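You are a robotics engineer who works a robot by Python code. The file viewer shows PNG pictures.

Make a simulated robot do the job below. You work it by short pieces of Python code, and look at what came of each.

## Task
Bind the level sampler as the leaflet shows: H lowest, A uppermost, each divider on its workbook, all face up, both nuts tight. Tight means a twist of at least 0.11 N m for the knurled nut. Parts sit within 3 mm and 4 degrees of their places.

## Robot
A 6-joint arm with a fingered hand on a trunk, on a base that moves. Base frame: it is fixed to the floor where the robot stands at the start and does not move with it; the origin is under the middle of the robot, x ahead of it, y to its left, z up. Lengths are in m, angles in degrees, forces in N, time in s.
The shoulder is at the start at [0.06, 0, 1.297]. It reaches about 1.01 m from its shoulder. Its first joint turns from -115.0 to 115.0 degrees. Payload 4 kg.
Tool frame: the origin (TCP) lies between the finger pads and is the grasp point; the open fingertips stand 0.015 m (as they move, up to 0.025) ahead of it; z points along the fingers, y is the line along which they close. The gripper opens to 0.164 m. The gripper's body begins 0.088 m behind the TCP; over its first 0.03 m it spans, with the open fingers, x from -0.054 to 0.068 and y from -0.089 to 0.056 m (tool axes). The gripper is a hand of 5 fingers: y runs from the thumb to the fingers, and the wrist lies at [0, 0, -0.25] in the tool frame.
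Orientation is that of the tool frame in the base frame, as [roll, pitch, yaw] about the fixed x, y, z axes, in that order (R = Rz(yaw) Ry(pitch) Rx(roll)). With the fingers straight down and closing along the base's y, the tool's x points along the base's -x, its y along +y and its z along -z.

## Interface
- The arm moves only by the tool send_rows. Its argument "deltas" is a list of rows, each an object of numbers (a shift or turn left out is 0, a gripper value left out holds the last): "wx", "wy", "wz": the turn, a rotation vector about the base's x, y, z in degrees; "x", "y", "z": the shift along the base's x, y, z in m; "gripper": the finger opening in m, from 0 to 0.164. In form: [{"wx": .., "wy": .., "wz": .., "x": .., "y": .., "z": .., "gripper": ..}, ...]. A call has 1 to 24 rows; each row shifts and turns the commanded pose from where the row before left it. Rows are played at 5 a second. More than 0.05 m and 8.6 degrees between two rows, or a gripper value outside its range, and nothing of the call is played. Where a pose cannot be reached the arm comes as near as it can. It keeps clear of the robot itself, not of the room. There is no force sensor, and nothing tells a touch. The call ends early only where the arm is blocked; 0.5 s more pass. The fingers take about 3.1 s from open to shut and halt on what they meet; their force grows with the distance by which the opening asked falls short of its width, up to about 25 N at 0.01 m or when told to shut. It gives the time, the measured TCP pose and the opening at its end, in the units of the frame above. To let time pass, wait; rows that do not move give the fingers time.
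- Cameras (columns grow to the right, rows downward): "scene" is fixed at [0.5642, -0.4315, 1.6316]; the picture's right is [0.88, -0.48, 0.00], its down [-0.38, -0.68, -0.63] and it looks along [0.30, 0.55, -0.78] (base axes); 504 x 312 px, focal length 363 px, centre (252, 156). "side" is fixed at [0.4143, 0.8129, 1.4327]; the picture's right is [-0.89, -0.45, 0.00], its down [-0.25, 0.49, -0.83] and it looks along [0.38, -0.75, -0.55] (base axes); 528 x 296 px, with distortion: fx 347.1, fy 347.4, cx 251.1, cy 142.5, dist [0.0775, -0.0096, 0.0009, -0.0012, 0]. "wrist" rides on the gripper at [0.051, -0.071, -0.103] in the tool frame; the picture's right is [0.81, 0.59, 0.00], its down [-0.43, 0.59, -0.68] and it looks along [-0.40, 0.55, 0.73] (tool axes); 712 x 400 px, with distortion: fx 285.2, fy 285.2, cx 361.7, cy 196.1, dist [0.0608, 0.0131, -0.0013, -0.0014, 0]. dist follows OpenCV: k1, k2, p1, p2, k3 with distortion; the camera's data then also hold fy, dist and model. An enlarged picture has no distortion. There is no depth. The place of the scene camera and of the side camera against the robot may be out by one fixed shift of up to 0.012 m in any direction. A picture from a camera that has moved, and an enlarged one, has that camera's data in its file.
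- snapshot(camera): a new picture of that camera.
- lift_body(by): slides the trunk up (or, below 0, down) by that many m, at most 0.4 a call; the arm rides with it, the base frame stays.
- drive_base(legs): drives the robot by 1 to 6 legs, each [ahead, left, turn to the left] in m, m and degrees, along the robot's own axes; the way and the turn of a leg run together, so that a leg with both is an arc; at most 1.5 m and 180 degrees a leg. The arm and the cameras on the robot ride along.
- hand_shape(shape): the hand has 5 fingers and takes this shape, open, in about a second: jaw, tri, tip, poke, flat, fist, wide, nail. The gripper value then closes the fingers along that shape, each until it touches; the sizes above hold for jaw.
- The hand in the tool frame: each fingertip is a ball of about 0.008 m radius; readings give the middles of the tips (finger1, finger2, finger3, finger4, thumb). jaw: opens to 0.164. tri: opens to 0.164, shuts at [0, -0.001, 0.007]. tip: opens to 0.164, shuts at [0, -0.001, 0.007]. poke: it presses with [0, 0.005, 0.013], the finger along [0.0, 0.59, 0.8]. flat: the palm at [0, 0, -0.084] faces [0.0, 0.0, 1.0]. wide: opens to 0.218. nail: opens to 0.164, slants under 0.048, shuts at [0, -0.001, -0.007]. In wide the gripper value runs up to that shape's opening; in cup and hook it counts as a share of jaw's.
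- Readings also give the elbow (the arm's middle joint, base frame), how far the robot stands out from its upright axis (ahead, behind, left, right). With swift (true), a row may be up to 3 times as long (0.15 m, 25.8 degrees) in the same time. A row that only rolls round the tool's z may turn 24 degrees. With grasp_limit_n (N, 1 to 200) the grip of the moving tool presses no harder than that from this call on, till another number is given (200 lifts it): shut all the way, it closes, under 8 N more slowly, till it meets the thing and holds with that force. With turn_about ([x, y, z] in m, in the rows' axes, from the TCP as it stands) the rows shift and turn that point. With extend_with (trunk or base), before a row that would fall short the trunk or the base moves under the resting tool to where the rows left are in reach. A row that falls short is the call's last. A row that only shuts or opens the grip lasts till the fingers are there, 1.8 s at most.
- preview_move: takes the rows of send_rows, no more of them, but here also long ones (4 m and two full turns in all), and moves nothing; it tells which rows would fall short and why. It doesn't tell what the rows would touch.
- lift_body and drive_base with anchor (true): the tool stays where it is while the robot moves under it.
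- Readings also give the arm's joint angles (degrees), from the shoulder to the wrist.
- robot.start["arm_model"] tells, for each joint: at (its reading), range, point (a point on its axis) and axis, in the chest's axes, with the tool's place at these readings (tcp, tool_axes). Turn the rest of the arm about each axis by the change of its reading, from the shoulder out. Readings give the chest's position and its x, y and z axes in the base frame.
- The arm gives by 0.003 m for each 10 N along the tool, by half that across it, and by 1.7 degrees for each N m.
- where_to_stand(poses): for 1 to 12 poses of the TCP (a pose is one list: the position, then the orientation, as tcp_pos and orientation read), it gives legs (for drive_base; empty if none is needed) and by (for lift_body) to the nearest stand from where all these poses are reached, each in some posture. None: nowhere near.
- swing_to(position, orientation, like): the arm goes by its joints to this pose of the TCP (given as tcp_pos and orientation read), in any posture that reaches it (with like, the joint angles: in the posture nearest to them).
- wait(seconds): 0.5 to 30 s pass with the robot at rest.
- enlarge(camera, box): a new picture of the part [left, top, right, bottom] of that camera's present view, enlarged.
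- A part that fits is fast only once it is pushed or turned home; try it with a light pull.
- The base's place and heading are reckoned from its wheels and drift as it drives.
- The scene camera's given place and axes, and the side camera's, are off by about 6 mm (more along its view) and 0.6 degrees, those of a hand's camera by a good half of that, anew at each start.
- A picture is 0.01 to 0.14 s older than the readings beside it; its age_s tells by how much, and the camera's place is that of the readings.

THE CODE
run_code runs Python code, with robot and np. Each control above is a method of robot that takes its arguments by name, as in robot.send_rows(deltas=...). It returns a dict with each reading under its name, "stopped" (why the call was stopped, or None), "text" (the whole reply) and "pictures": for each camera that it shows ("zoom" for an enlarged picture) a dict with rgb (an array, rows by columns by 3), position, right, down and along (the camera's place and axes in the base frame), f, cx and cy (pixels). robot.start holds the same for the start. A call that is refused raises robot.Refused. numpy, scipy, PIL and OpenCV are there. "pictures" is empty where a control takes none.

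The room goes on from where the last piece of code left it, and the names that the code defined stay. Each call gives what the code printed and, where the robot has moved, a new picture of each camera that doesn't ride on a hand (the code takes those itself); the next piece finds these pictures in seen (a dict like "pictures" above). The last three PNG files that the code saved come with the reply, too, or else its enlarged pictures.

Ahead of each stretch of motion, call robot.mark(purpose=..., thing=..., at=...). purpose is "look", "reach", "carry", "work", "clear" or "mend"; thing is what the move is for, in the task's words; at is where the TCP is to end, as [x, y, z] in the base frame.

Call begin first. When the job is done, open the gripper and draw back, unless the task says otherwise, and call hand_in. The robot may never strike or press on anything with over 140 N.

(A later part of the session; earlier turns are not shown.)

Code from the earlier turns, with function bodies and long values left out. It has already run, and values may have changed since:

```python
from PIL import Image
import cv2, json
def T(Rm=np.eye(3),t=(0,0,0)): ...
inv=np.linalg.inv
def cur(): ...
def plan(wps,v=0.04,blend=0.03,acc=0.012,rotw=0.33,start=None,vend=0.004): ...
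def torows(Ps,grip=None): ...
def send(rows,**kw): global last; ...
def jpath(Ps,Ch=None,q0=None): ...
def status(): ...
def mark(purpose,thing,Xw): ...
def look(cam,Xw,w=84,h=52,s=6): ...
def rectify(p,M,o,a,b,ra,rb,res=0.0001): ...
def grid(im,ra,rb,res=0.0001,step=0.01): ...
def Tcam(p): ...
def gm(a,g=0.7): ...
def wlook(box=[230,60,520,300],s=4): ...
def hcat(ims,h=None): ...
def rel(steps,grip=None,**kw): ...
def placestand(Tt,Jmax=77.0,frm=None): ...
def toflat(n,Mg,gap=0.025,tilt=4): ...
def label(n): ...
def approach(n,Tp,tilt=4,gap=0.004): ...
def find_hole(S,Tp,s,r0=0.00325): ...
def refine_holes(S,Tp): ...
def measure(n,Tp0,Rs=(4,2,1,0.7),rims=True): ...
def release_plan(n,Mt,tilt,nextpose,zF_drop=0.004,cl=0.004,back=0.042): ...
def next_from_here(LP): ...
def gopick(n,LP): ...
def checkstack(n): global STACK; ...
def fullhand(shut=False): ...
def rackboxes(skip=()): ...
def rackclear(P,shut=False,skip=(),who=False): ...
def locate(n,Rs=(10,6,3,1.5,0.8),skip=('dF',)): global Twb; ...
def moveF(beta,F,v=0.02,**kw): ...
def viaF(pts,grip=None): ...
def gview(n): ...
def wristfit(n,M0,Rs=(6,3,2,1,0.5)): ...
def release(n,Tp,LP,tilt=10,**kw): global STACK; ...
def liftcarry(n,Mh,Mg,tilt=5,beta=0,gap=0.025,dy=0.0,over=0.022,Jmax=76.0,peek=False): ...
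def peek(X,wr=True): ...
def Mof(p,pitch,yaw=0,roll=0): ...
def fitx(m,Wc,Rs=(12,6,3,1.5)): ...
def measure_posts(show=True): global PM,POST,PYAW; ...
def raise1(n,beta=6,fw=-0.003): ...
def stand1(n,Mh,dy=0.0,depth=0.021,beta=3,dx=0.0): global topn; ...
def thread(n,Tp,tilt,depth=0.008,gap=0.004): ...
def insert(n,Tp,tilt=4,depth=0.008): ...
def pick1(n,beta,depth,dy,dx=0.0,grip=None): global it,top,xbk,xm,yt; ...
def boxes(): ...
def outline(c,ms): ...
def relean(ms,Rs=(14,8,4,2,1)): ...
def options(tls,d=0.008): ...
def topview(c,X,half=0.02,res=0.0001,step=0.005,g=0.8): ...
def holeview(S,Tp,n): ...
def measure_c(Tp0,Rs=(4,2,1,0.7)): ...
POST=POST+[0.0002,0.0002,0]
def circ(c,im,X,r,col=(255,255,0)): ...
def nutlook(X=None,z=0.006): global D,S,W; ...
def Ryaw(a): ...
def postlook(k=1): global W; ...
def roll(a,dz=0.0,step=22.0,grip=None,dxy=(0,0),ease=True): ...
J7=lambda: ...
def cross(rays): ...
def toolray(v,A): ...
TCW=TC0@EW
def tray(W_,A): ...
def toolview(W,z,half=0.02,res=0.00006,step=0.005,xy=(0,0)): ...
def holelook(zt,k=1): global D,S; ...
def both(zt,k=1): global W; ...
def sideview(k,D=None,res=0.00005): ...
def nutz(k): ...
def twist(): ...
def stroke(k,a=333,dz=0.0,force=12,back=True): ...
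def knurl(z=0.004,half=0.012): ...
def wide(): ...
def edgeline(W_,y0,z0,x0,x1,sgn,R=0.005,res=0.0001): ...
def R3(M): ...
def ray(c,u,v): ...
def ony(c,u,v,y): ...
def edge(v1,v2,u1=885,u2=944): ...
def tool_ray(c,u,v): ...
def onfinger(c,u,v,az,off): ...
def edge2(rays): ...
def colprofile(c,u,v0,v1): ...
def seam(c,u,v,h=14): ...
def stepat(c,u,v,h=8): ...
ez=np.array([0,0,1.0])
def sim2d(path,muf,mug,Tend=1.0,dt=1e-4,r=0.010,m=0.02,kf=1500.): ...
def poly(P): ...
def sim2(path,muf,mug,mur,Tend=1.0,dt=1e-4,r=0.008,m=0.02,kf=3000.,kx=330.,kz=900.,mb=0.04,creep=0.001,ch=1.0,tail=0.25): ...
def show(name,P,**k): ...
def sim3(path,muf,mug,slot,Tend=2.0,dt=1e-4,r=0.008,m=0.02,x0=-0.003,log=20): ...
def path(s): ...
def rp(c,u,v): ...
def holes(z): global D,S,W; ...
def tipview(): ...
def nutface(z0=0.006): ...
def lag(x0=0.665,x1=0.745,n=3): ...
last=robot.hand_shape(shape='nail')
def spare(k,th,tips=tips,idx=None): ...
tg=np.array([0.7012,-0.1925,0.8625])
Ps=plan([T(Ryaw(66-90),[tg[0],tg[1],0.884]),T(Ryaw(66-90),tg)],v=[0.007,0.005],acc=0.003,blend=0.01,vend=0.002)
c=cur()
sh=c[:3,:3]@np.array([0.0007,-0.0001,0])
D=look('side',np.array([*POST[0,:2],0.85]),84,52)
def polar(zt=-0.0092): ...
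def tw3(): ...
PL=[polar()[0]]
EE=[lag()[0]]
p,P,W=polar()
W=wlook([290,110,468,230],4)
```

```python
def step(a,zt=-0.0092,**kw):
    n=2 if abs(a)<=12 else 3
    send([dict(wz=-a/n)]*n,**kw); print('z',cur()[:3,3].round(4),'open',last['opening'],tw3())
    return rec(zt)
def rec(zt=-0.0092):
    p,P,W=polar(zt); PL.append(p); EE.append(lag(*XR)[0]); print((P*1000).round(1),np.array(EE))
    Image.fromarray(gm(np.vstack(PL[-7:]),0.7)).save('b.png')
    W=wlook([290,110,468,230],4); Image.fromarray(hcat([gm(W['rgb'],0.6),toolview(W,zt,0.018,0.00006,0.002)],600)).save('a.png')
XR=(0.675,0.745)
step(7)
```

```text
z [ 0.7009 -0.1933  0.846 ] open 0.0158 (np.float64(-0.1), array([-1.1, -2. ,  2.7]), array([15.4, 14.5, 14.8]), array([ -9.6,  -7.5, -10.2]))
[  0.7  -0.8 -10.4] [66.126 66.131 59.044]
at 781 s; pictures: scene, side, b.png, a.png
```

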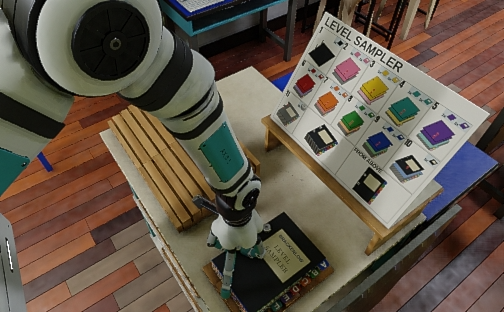

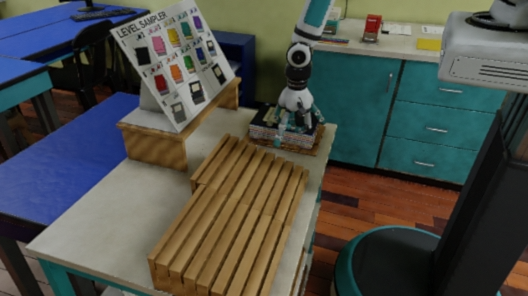

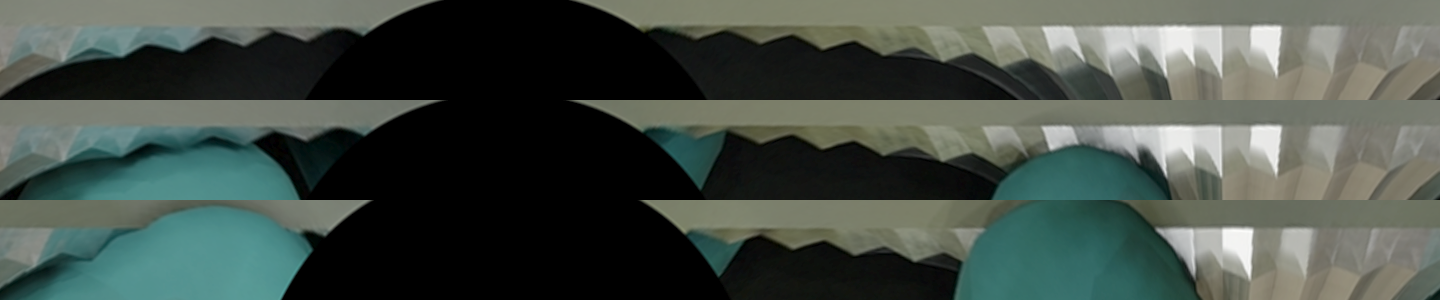

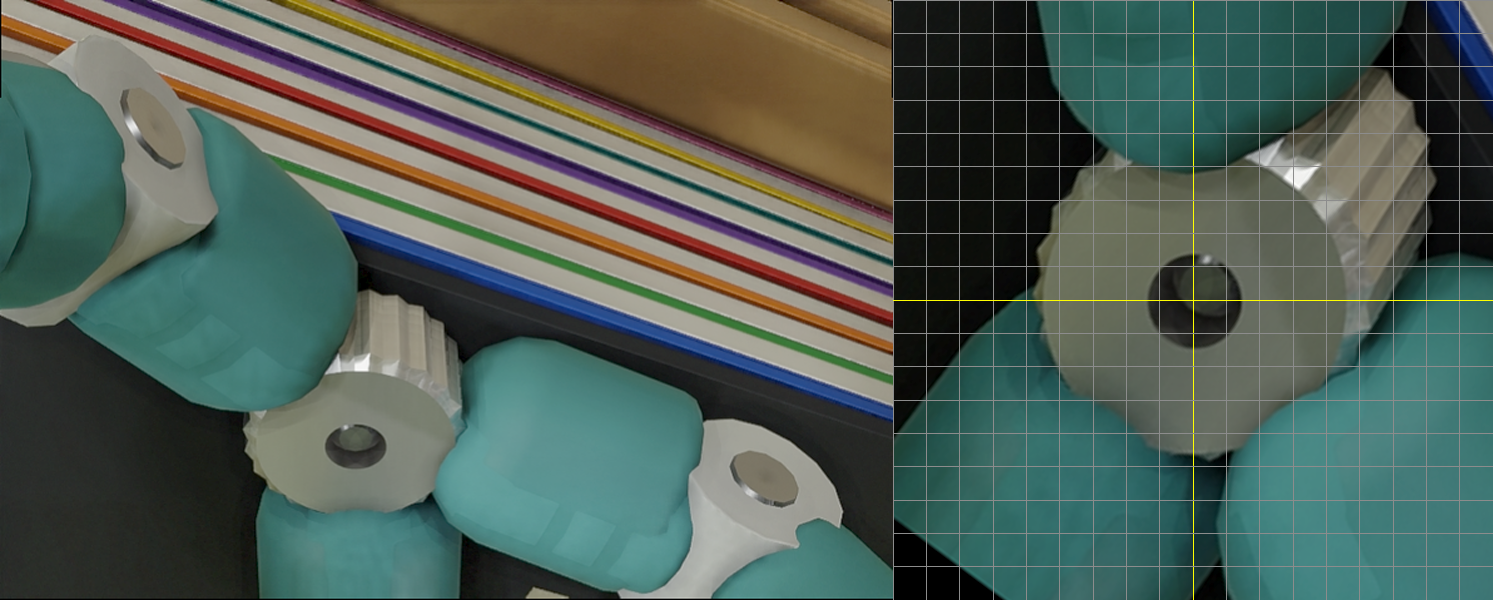

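```python
send([dict(wz=-2.5,z=-0.0003),dict(wz=-2.5,z=-0.0003)]); print('z',cur()[:3,3].round(4),'open',last['opening'],tw3()); rec()
```

```text
z [ 0.7008 -0.1938  0.8459] open 0.0157 (np.float64(-4.1), array([-6. , -6. , -0.4]), array([15.1, 14. , 15.5]), array([-8.3, -8.6, -8.3]))
[  1.1  -0.9 -10.4] [66.126 66.131 59.044 54.396]
at 782 s; pictures: scene, side, b.png, a.png
```

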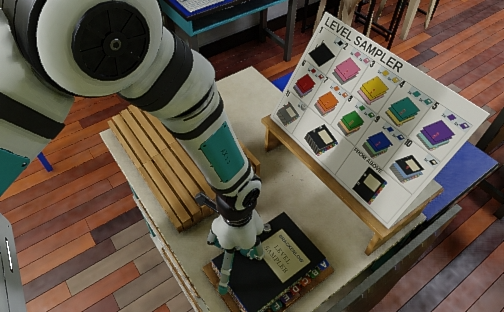

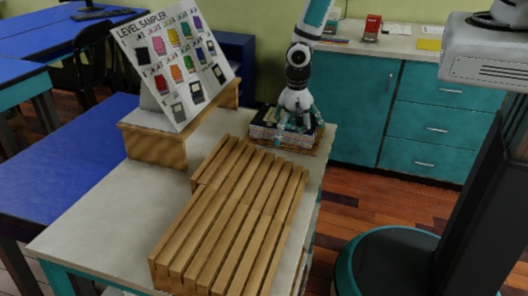

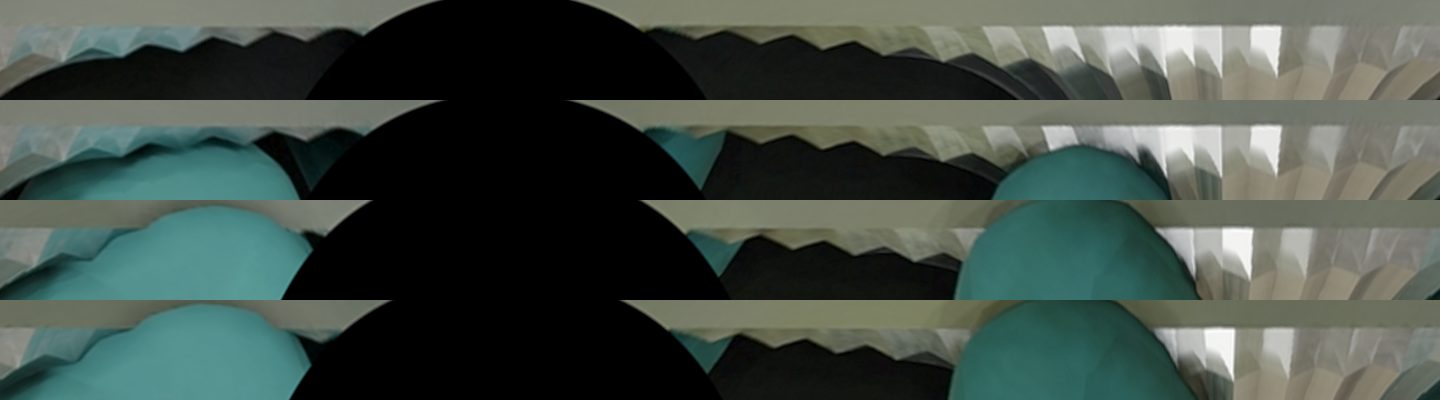

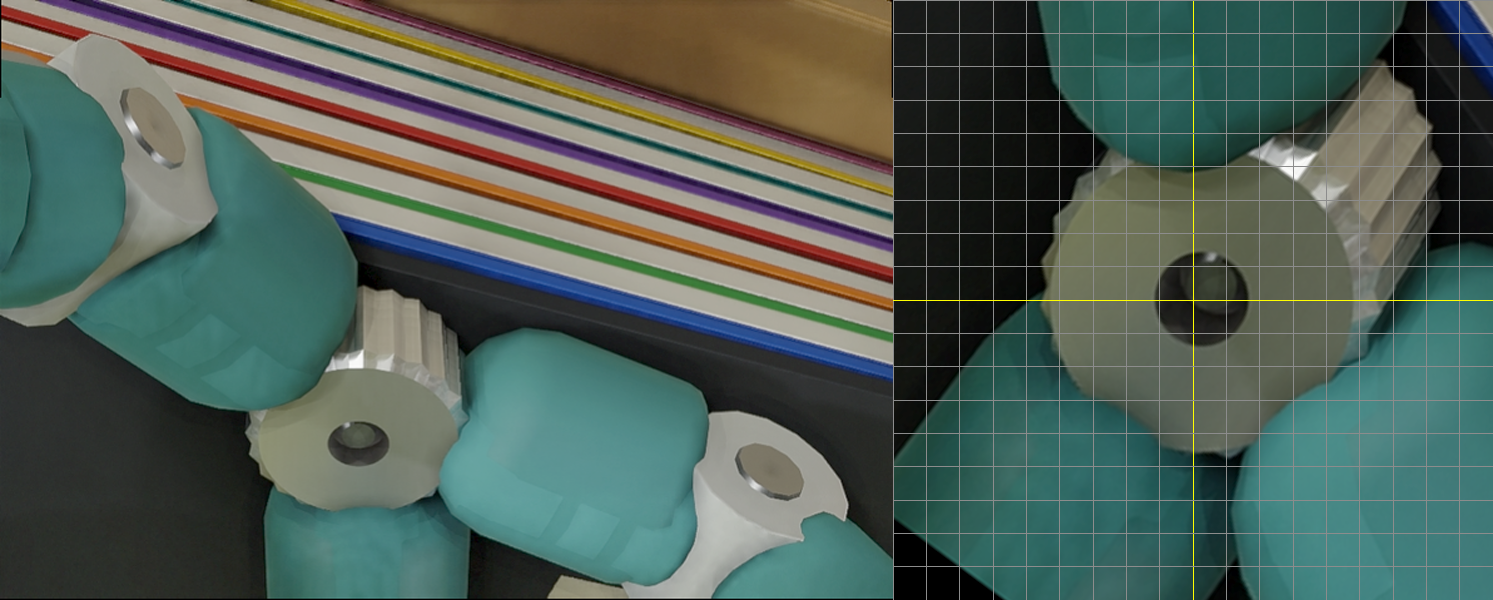

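```python
step(7)
```

```text
z [ 0.7011 -0.1935  0.8459] open 0.0155 (np.float64(-4.1), array([-6. , -6. , -0.4]), array([15.1, 14. , 15.5]), array([-8.3, -8.6, -8.3]))
[  0.9  -1.2 -10.6] [66.126 66.131 59.044 54.396 47.36 ]
at 783 s; pictures: scene, side, b.png, a.png
```

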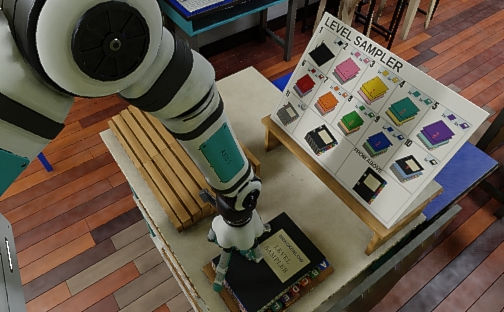

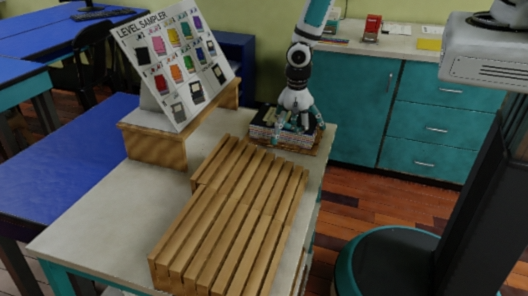

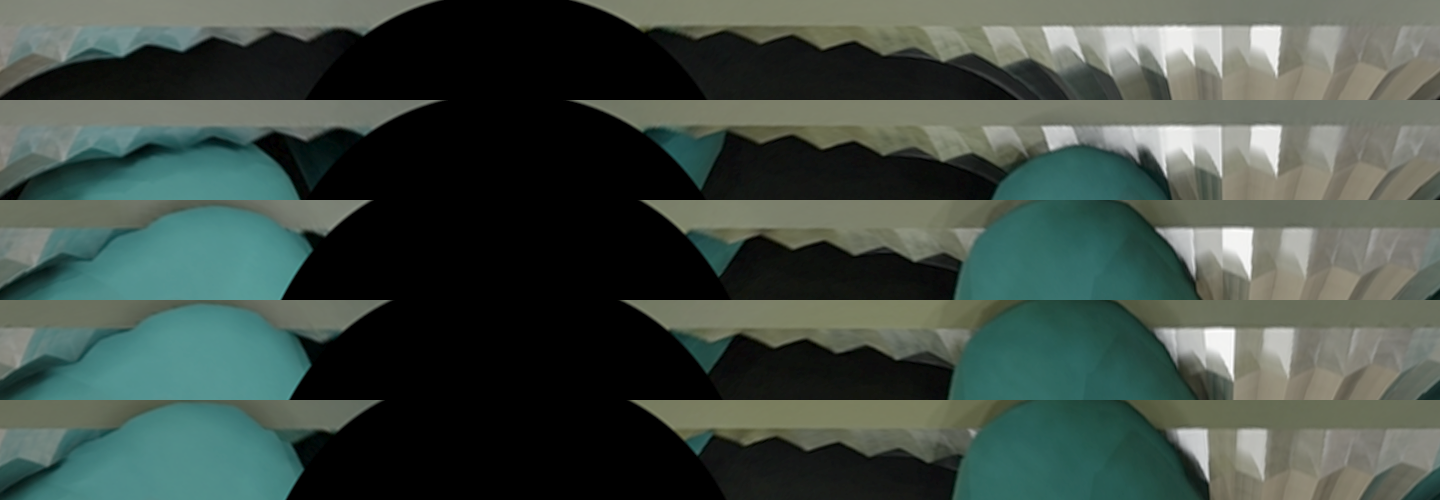

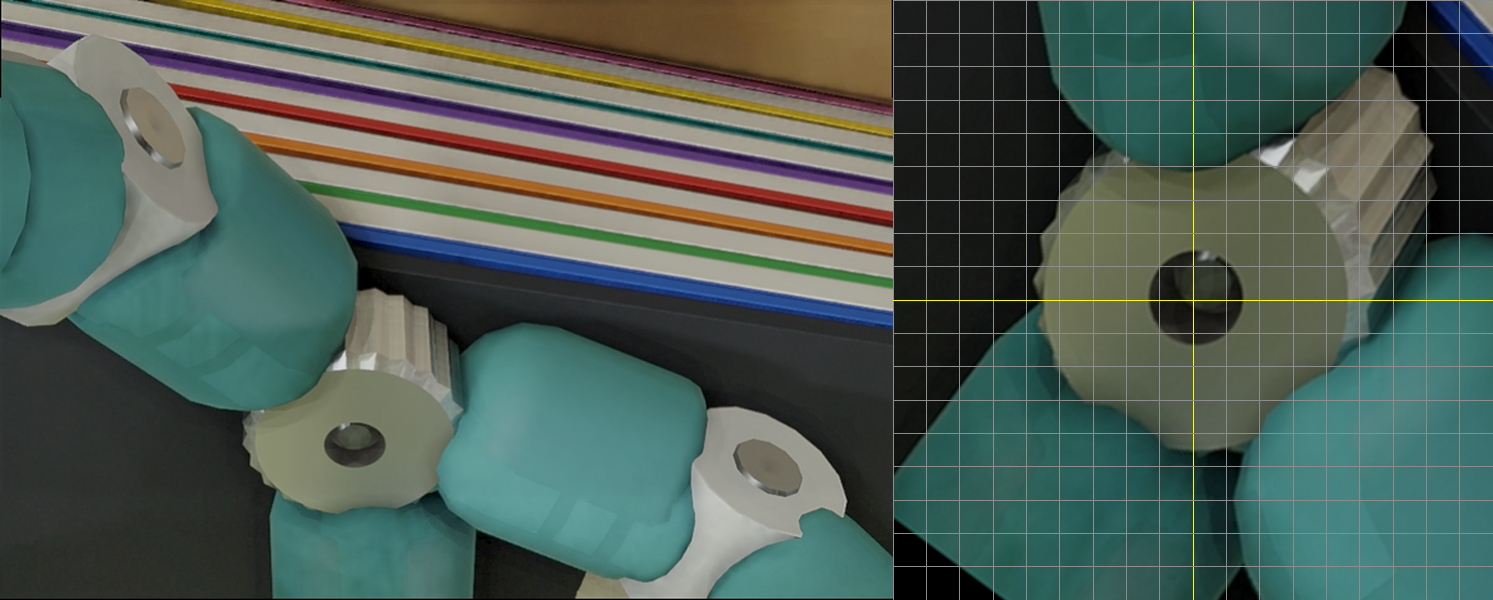

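```python
Wl=wide(); cl=cur().copy(); Jl=np.array(last['joint angles'])
send([dict(gripper=0.029)]); print('z',cur()[:3,3].round(4),'open',last['opening'],tw3()); rec()
Wu=wide(); print(Jl,np.array(last['joint angles']))
print('spring-back',EE[-2]-EE[-1],'deg ->',(EE[-2]-EE[-1])/1.7,'N m')
```

```text
z [ 0.7019 -0.1925  0.8462] open 0.0332 (np.float64(0.7), array([1.4, 0.4, 0.2]), array([23.9, 23.6, 24.2]), array([-8.3, -8.2, -7.7]))
[  0.5  -1.7 -10.2] [66.126 66.131 59.044 54.396 47.36  47.207]
[-14.4  53.9   0.  109.7   0.5  16.5  50.7] [-14.4  53.9   0.  109.7   0.4  16.5  50.9]
spring-back 0.1529999999999987 deg -> 0.08999999999999923 N m
at 785 s; pictures: scene, side, b.png, a.png
```

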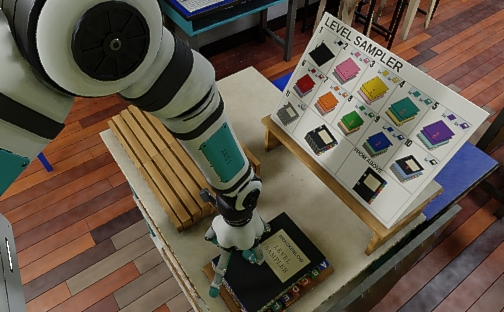

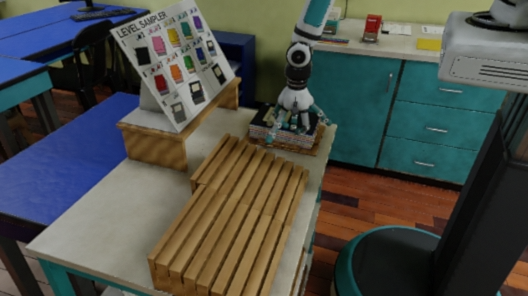

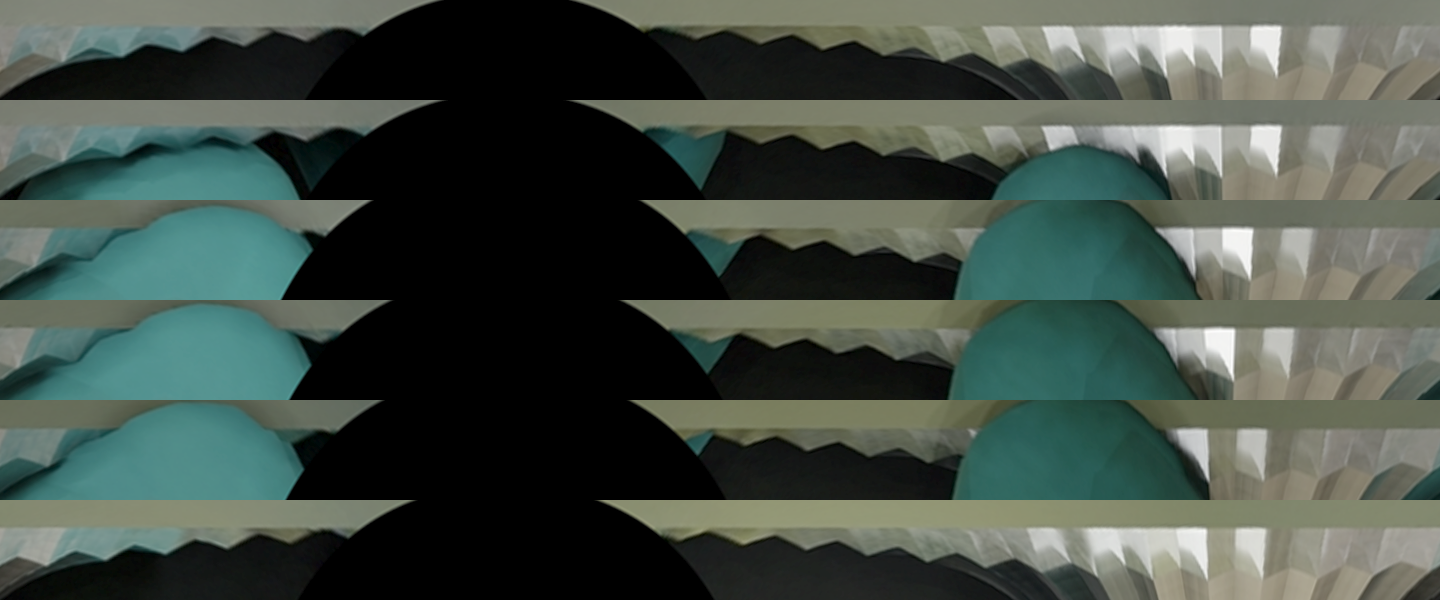

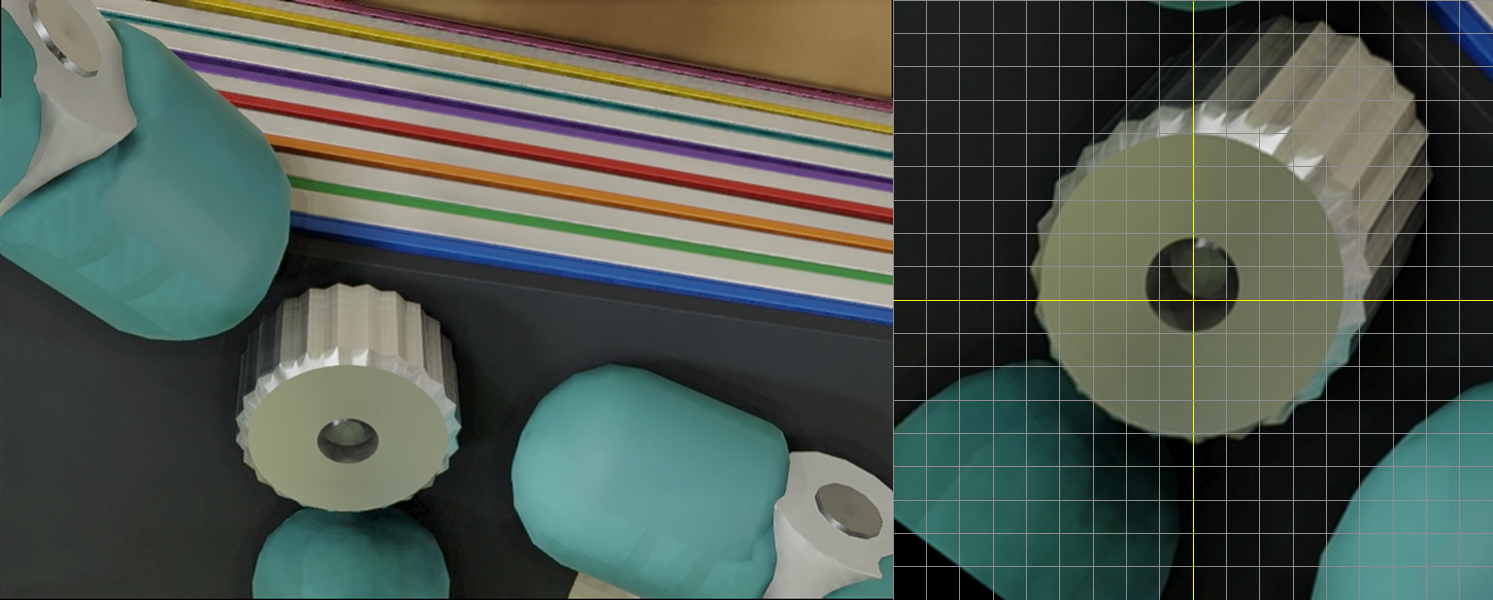

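```python
mark('work','left knurled nut',cur()[:3,3])
send([dict(gripper=0.0),dict(),dict(wz=-3),dict(wz=-5),dict(wz=-5),dict(wz=-3)],grasp_limit_n=25); print('z',cur()[:3,3].round(4),'open',last['opening'],tw3()); XR=(0.685,0.75); rec(); print(last['joint angles'])
```

```text
z [ 0.7006 -0.1951  0.8455] open 0.0204 (np.float64(-5.7), array([-8.1, -9.9,  0.8]), array([17.4, 15.9, 15. ]), array([-10.2,  -9.7, -10.6]))
[ 1.9 -0.6 -9.7] [66.126 66.131 59.044 54.396 47.36  47.207 31.662]
[-14.5, 53.8, 0.0, 109.8, 0.0, 16.6, 67.1]
at 786 s; pictures: scene, side, b.png, a.png
```

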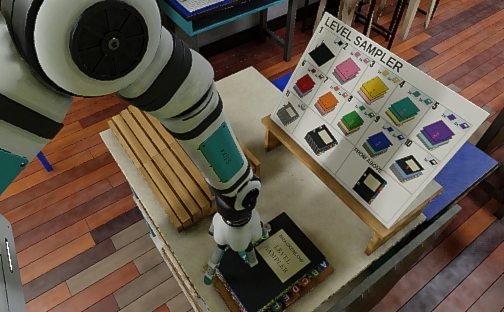

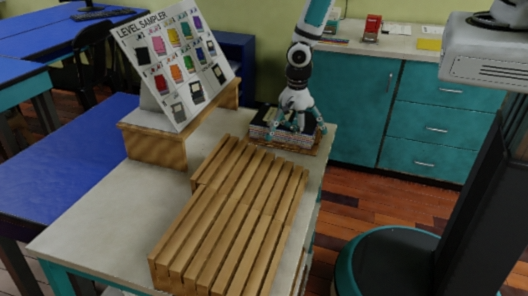

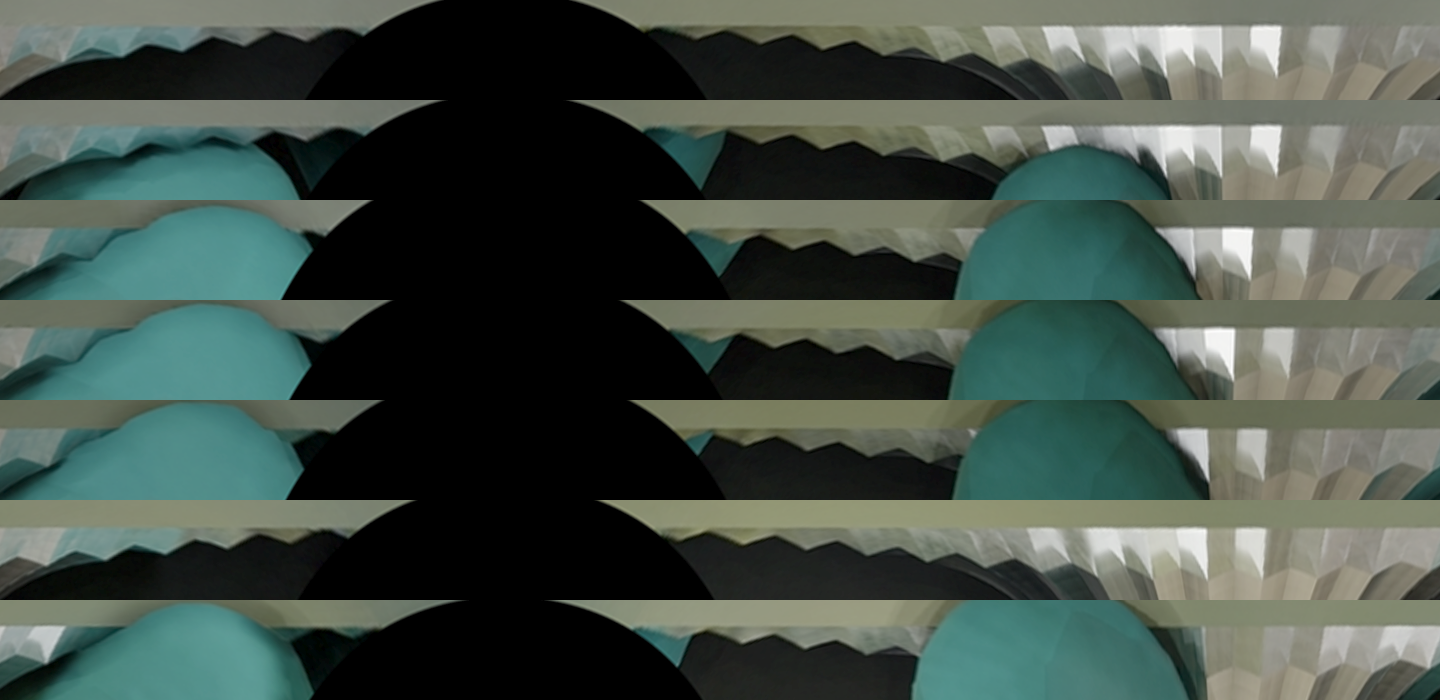

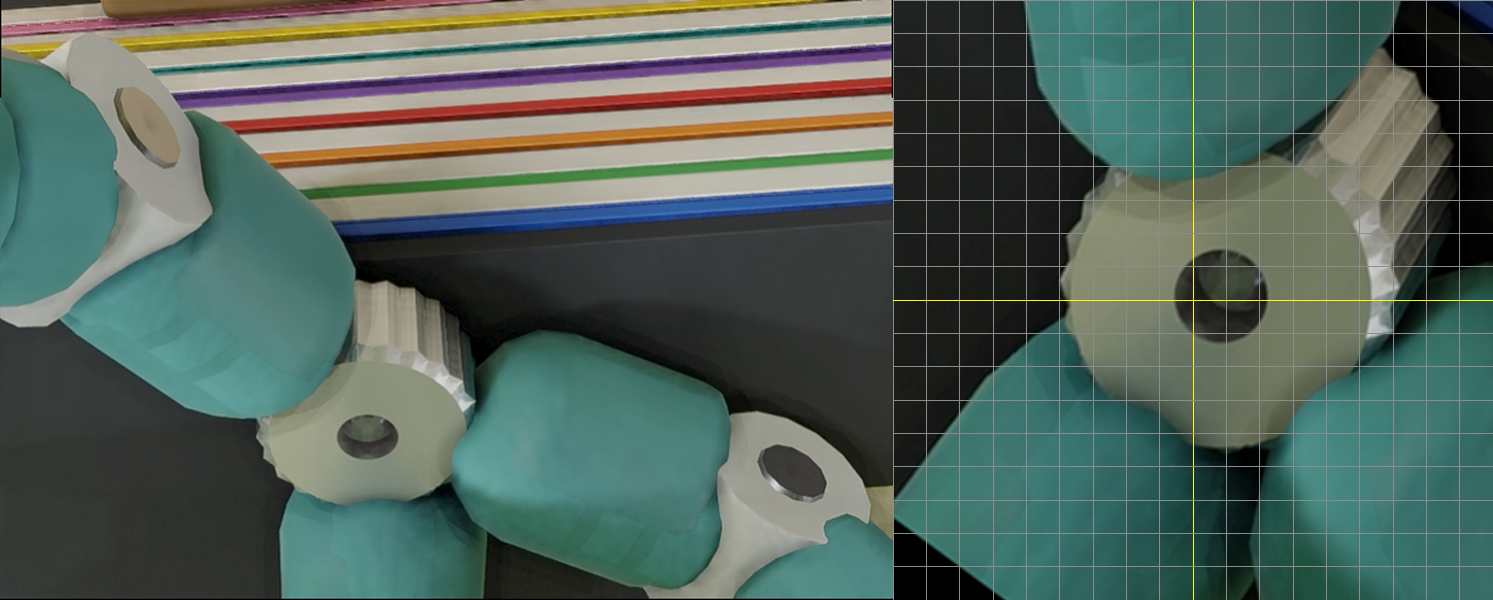

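```python
Wl=wide(); Jl=np.array(last['joint angles'])
send([dict(gripper=0.031)]); print('z',cur()[:3,3].round(4),'open',last['opening'],tw3()); rec()
Wu=wide(); print(Jl,np.array(last['joint angles']))
print('spring-back',EE[-2]-EE[-1],'deg ->',(EE[-2]-EE[-1])/1.7,'N m')
```

```text
z [ 0.701  -0.1927  0.8445] open 0.0304 (np.float64(-1.0), array([-1. , -1.2, -0.8]), array([23.3, 22.1, 22.6]), array([-7.4, -8.2, -7.8]))
[  0.7  -0.6 -10.2] [66.126 66.131 59.044 54.396 47.36  47.207 31.662 31.294]
[-14.5  53.8   0.  109.8   0.   16.6  67.1] [-14.5  53.9   0.  109.7  -0.2  16.6  67.6]
spring-back 0.36799999999999855 deg -> 0.21647058823529328 N m
at 788 s; pictures: scene, side, b.png, a.png
```

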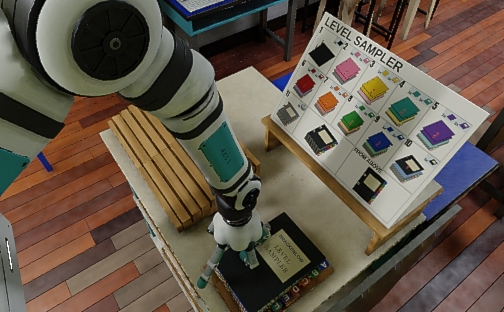

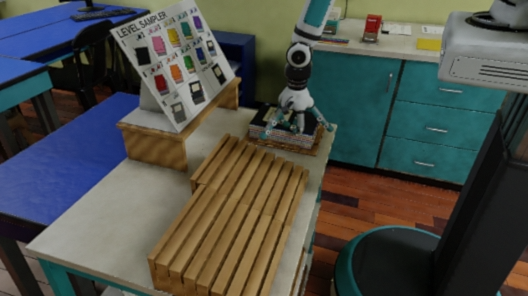

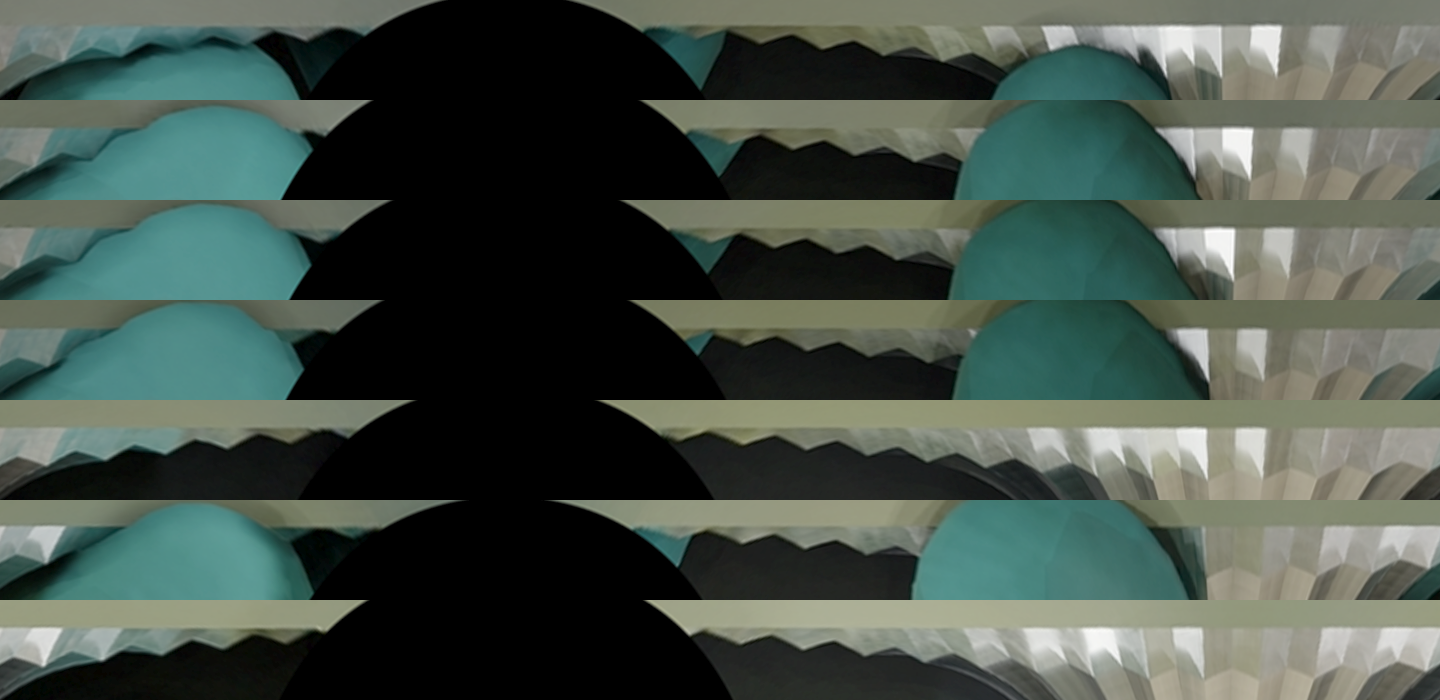

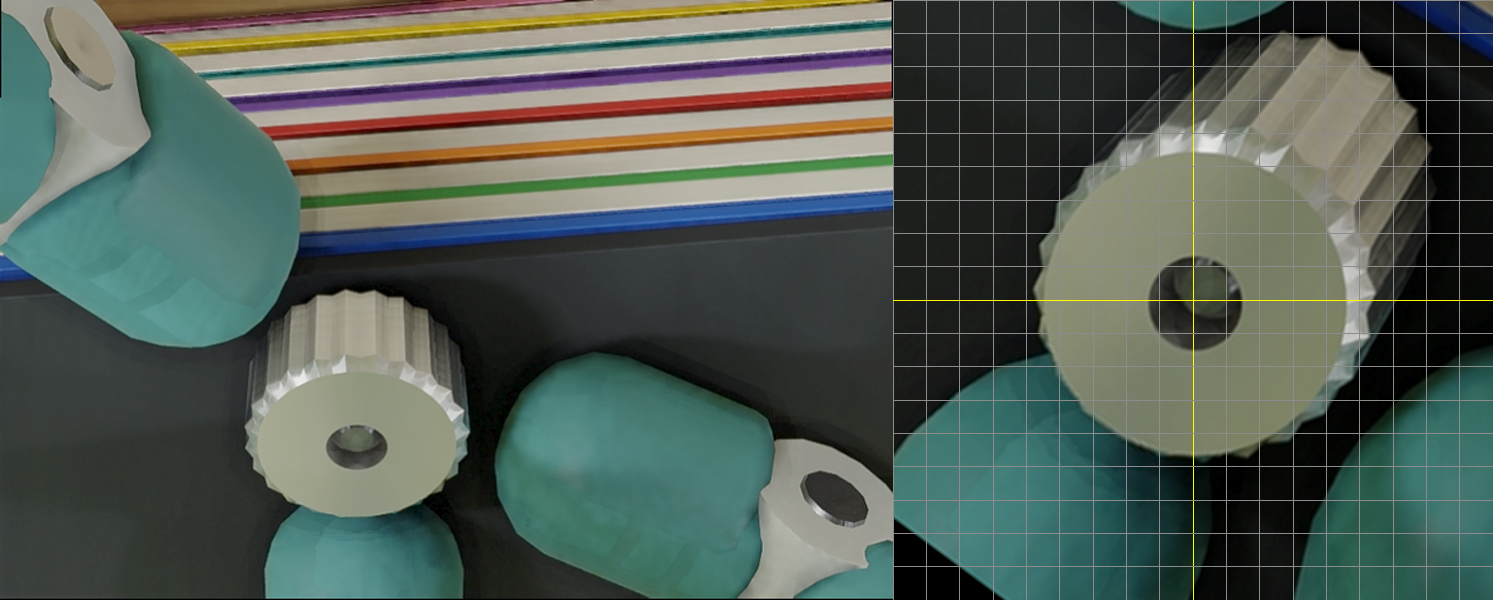

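```python
c=cur(); tg=np.array([0.7812,-0.1922,0.8635])
mark('reach','right knurled nut',[tg[0],tg[1],0.846])
wps=[T(c[:3,:3],[c[0,3],c[1,3],0.876]),T(Ryaw(-5-90),[tg[0],tg[1],0.878]),T(Ryaw(-5-90),tg)]
Ps=plan(wps,v=[0.012,0.03,0.008],acc=0.006,blend=0.008,vend=0.003); print(len(Ps)); 
for p in Ps: print(p[:3,3].round(4),round(np.degrees(np.arctan2(p[1,0],p[0,0])),1))
Q,e,m,d=jpath(Ps); print(Q[-1].round(1),e,m,d)
```

```text
16
[ 0.701  -0.1927  0.8445] 31.0
[ 0.701  -0.1927  0.8501] 31.0
[ 0.701  -0.1927  0.8608] 31.0
[ 0.7011 -0.1927  0.8719] 30.9
[ 0.7045 -0.1927  0.8761] 29.4
[ 0.7115 -0.1926  0.8763] 26.2
[ 0.7207 -0.1926  0.8765] 22.1
[ 0.7316 -0.1925  0.8768] 17.2
[ 0.7428 -0.1924  0.877 ] 12.2
[ 0.7539 -0.1924  0.8773] 7.2
[ 0.7641 -0.1923  0.8776] 2.7
[ 0.7721 -0.1923  0.8778] -0.9
[ 0.7779 -0.1922  0.8779] -3.5
[ 0.7808 -0.1922  0.8757] -4.8
[ 0.7812 -0.1922  0.8691] -5.0
[ 0.7812 -0.1922  0.8635] -5.0
[-13.3  57.5  94.8   0.1  27.7 102.2] 2.5091558081933598e-08 36.032975859905264 4.786055816157159
at 788 s; pictures: none, as the robot has not moved
```

```python
send(torows(Ps)); status()
zt=cur()[2,3]-0.8555
W=wlook([290,110,468,230],4); Wd=wide()
Image.fromarray(hcat([gm(W['rgb'],0.6),toolview(W,zt,0.018,0.00006,0.002)],600)).save('a.png')
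im=rectify(Wd,np.eye(4),[0,0,0.786],[1,0,0],[0,1,0],(0.70,0.90),(-0.2,-0.12),0.0002)
Image.fromarray(grid(im,(0.70,0.90),(-0.2,-0.12),0.0002,0.01)).save('b.png')
print(zt,nutface(zt)[:2])
```

```text
t 791.6 tcp(w) [ 0.7821 -0.192   0.8638] open 0.031 J [-13.3, 56.9, 0.0, 95.7, 0.1, 27.0, 102.3] chest z 1.2966 stopped None
0.008299999999999974 (array([0.45, 0.95, 8.05]), np.float64(5.56))
at 792 s; pictures: scene, side, a.png, b.png
```

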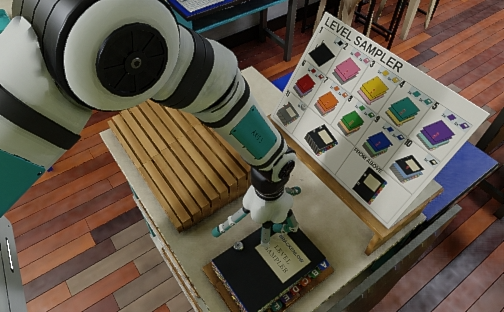

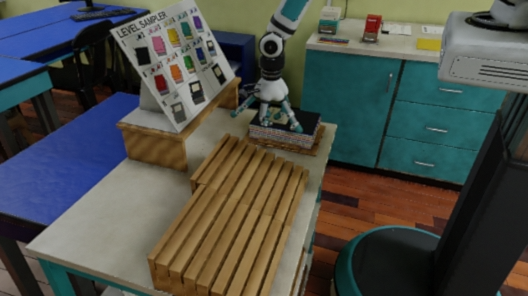

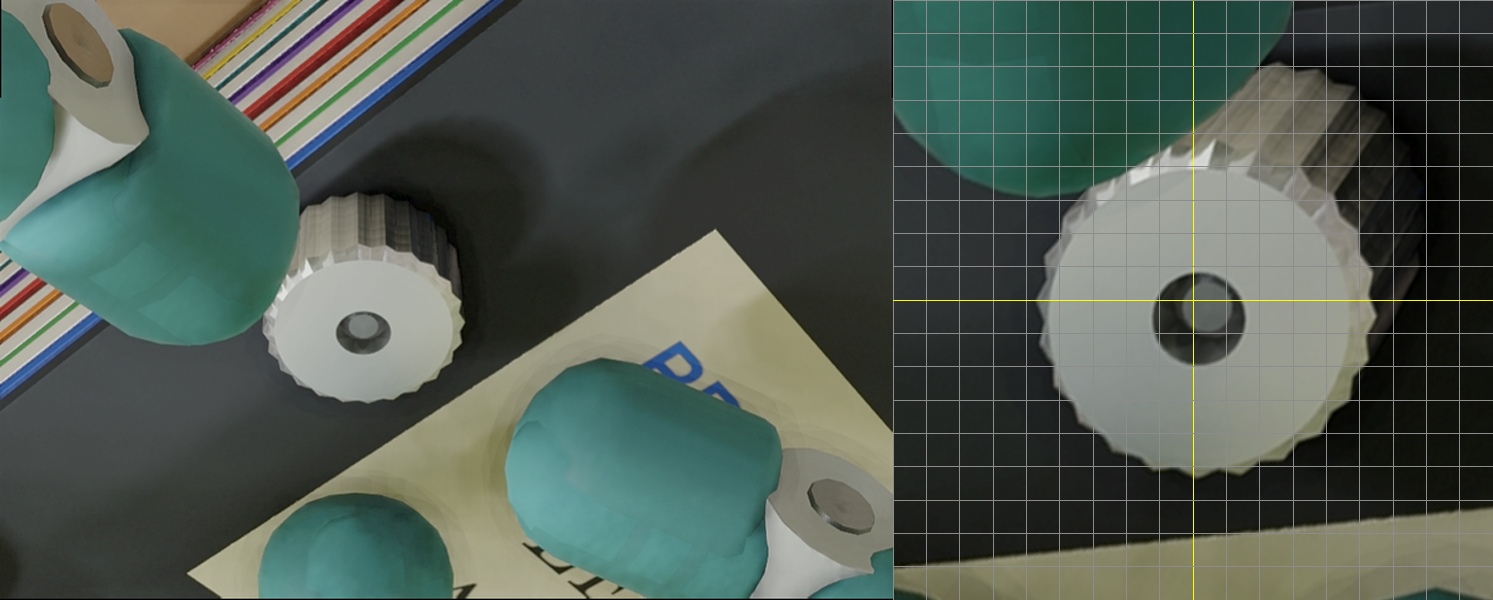

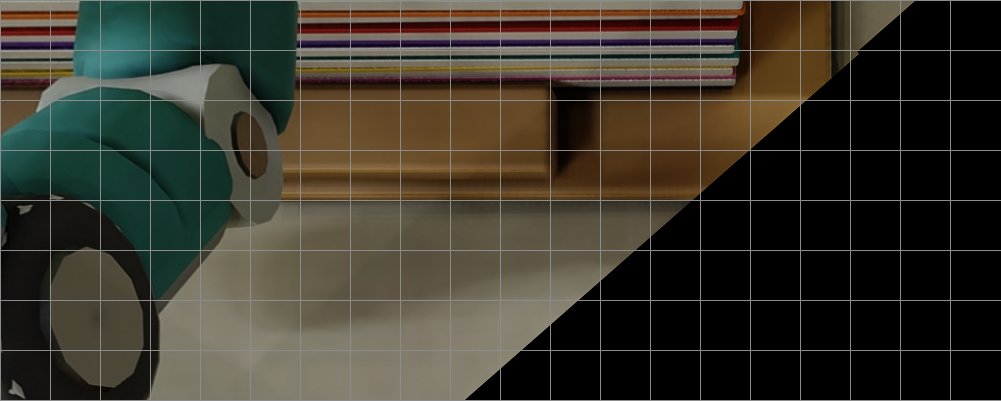

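```python
c=cur(); sh=c[:3,:3]@np.array([-0.0002,0.0018,0]); sh[2]=0
rel([0.5*sh-0.004*ez,0.5*sh-0.007*ez,-0.0048*ez,-0.0013*ez]); status(); print(tw3())
PL=[]; EE=[]; XR=(0.77,0.82); rec()
```

```text
t 792.6 tcp(w) [ 0.7798 -0.1938  0.8466] open 0.031 J [-13.1, 59.3, 0.0, 94.6, 0.1, 25.8, 102.1] chest z 1.2967 stopped None
(np.float64(-0.1), array([-0.6, -0.2,  0.5]), array([23.3, 24.3, 23.6]), array([-7.9, -7.4, -7.2]))
[ 1.2 -1.2 -9.5] [-4.97]
at 793 s; pictures: scene, side, b.png, a.png
```

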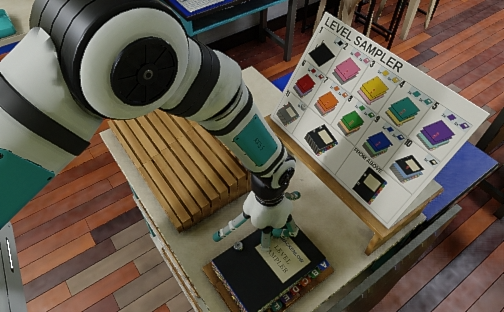

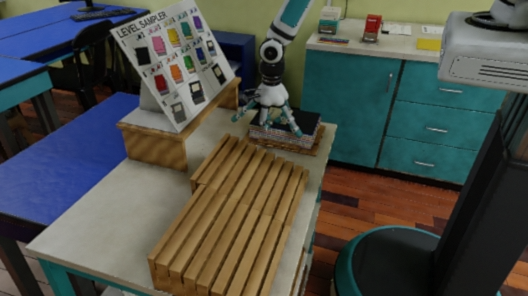

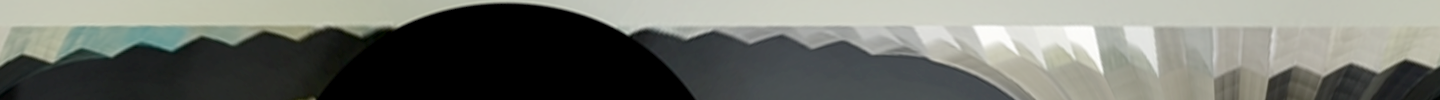

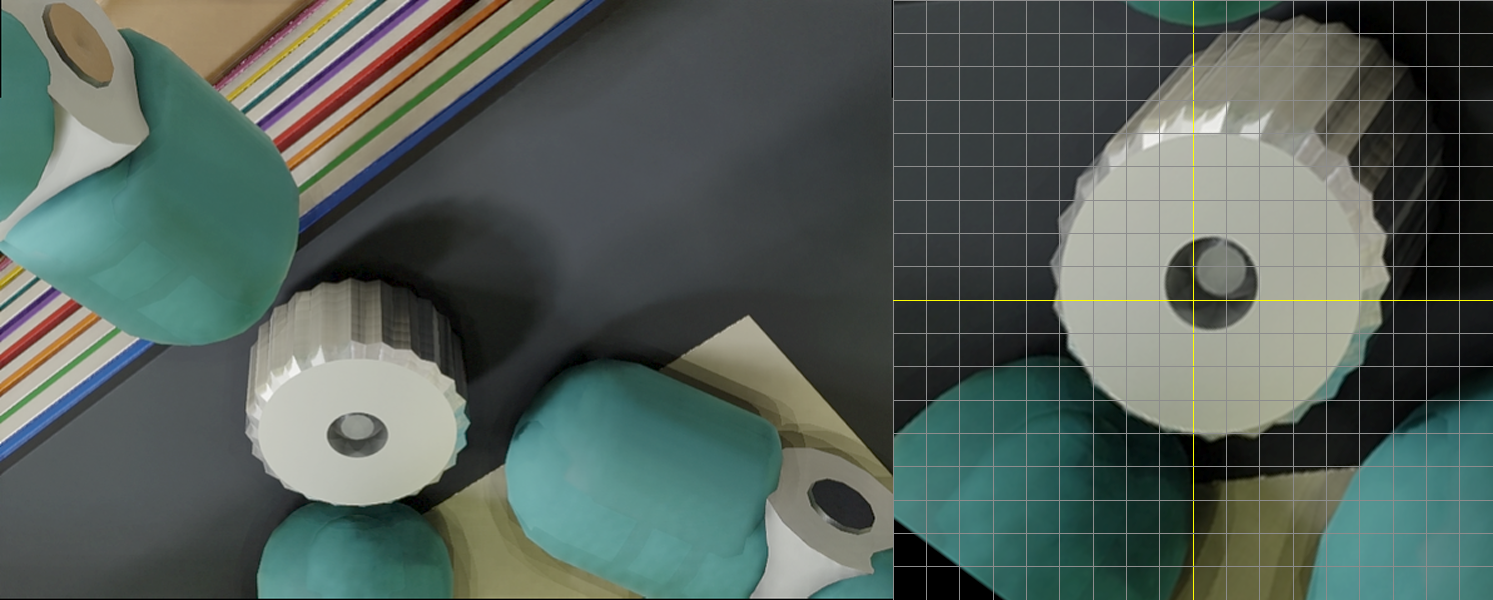

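```python
mark('work','right knurled nut',cur()[:3,3])
send([dict(gripper=0.0,x=0.0005,z=-0.0005),dict(),dict(),dict(wz=-3),dict(wz=-6.5),dict(wz=-6.5),dict(wz=-3)],grasp_limit_n=25); print('z',cur()[:3,3].round(4),'open',last['opening'],tw3(),last['joint angles'])
Wl=wide(); im=rectify(Wl,np.eye(4),[0,0,0.786],[1,0,0],[0,1,0],(0.70,0.90),(-0.2,-0.12),0.0002)
Image.fromarray(grid(im,(0.70,0.90),(-0.2,-0.12),0.0002,0.01)).save('c.png')
XR=(0.785,0.825); rec()
```

```text
z [ 0.7815 -0.1948  0.8458] open 0.0147 (np.float64(-6.3), array([-8.2, -9.1, -1.7]), array([14.5, 14.6, 13.6]), array([-7.8, -8.8, -7.3])) [-13.1, 59.4, 0.0, 94.5, 0.1, 25.8, 120.9]
[  1.2  -0.9 -10.4] [ -4.97  -23.722]
at 795 s; pictures: scene, side, c.png, b.png, a.png
```

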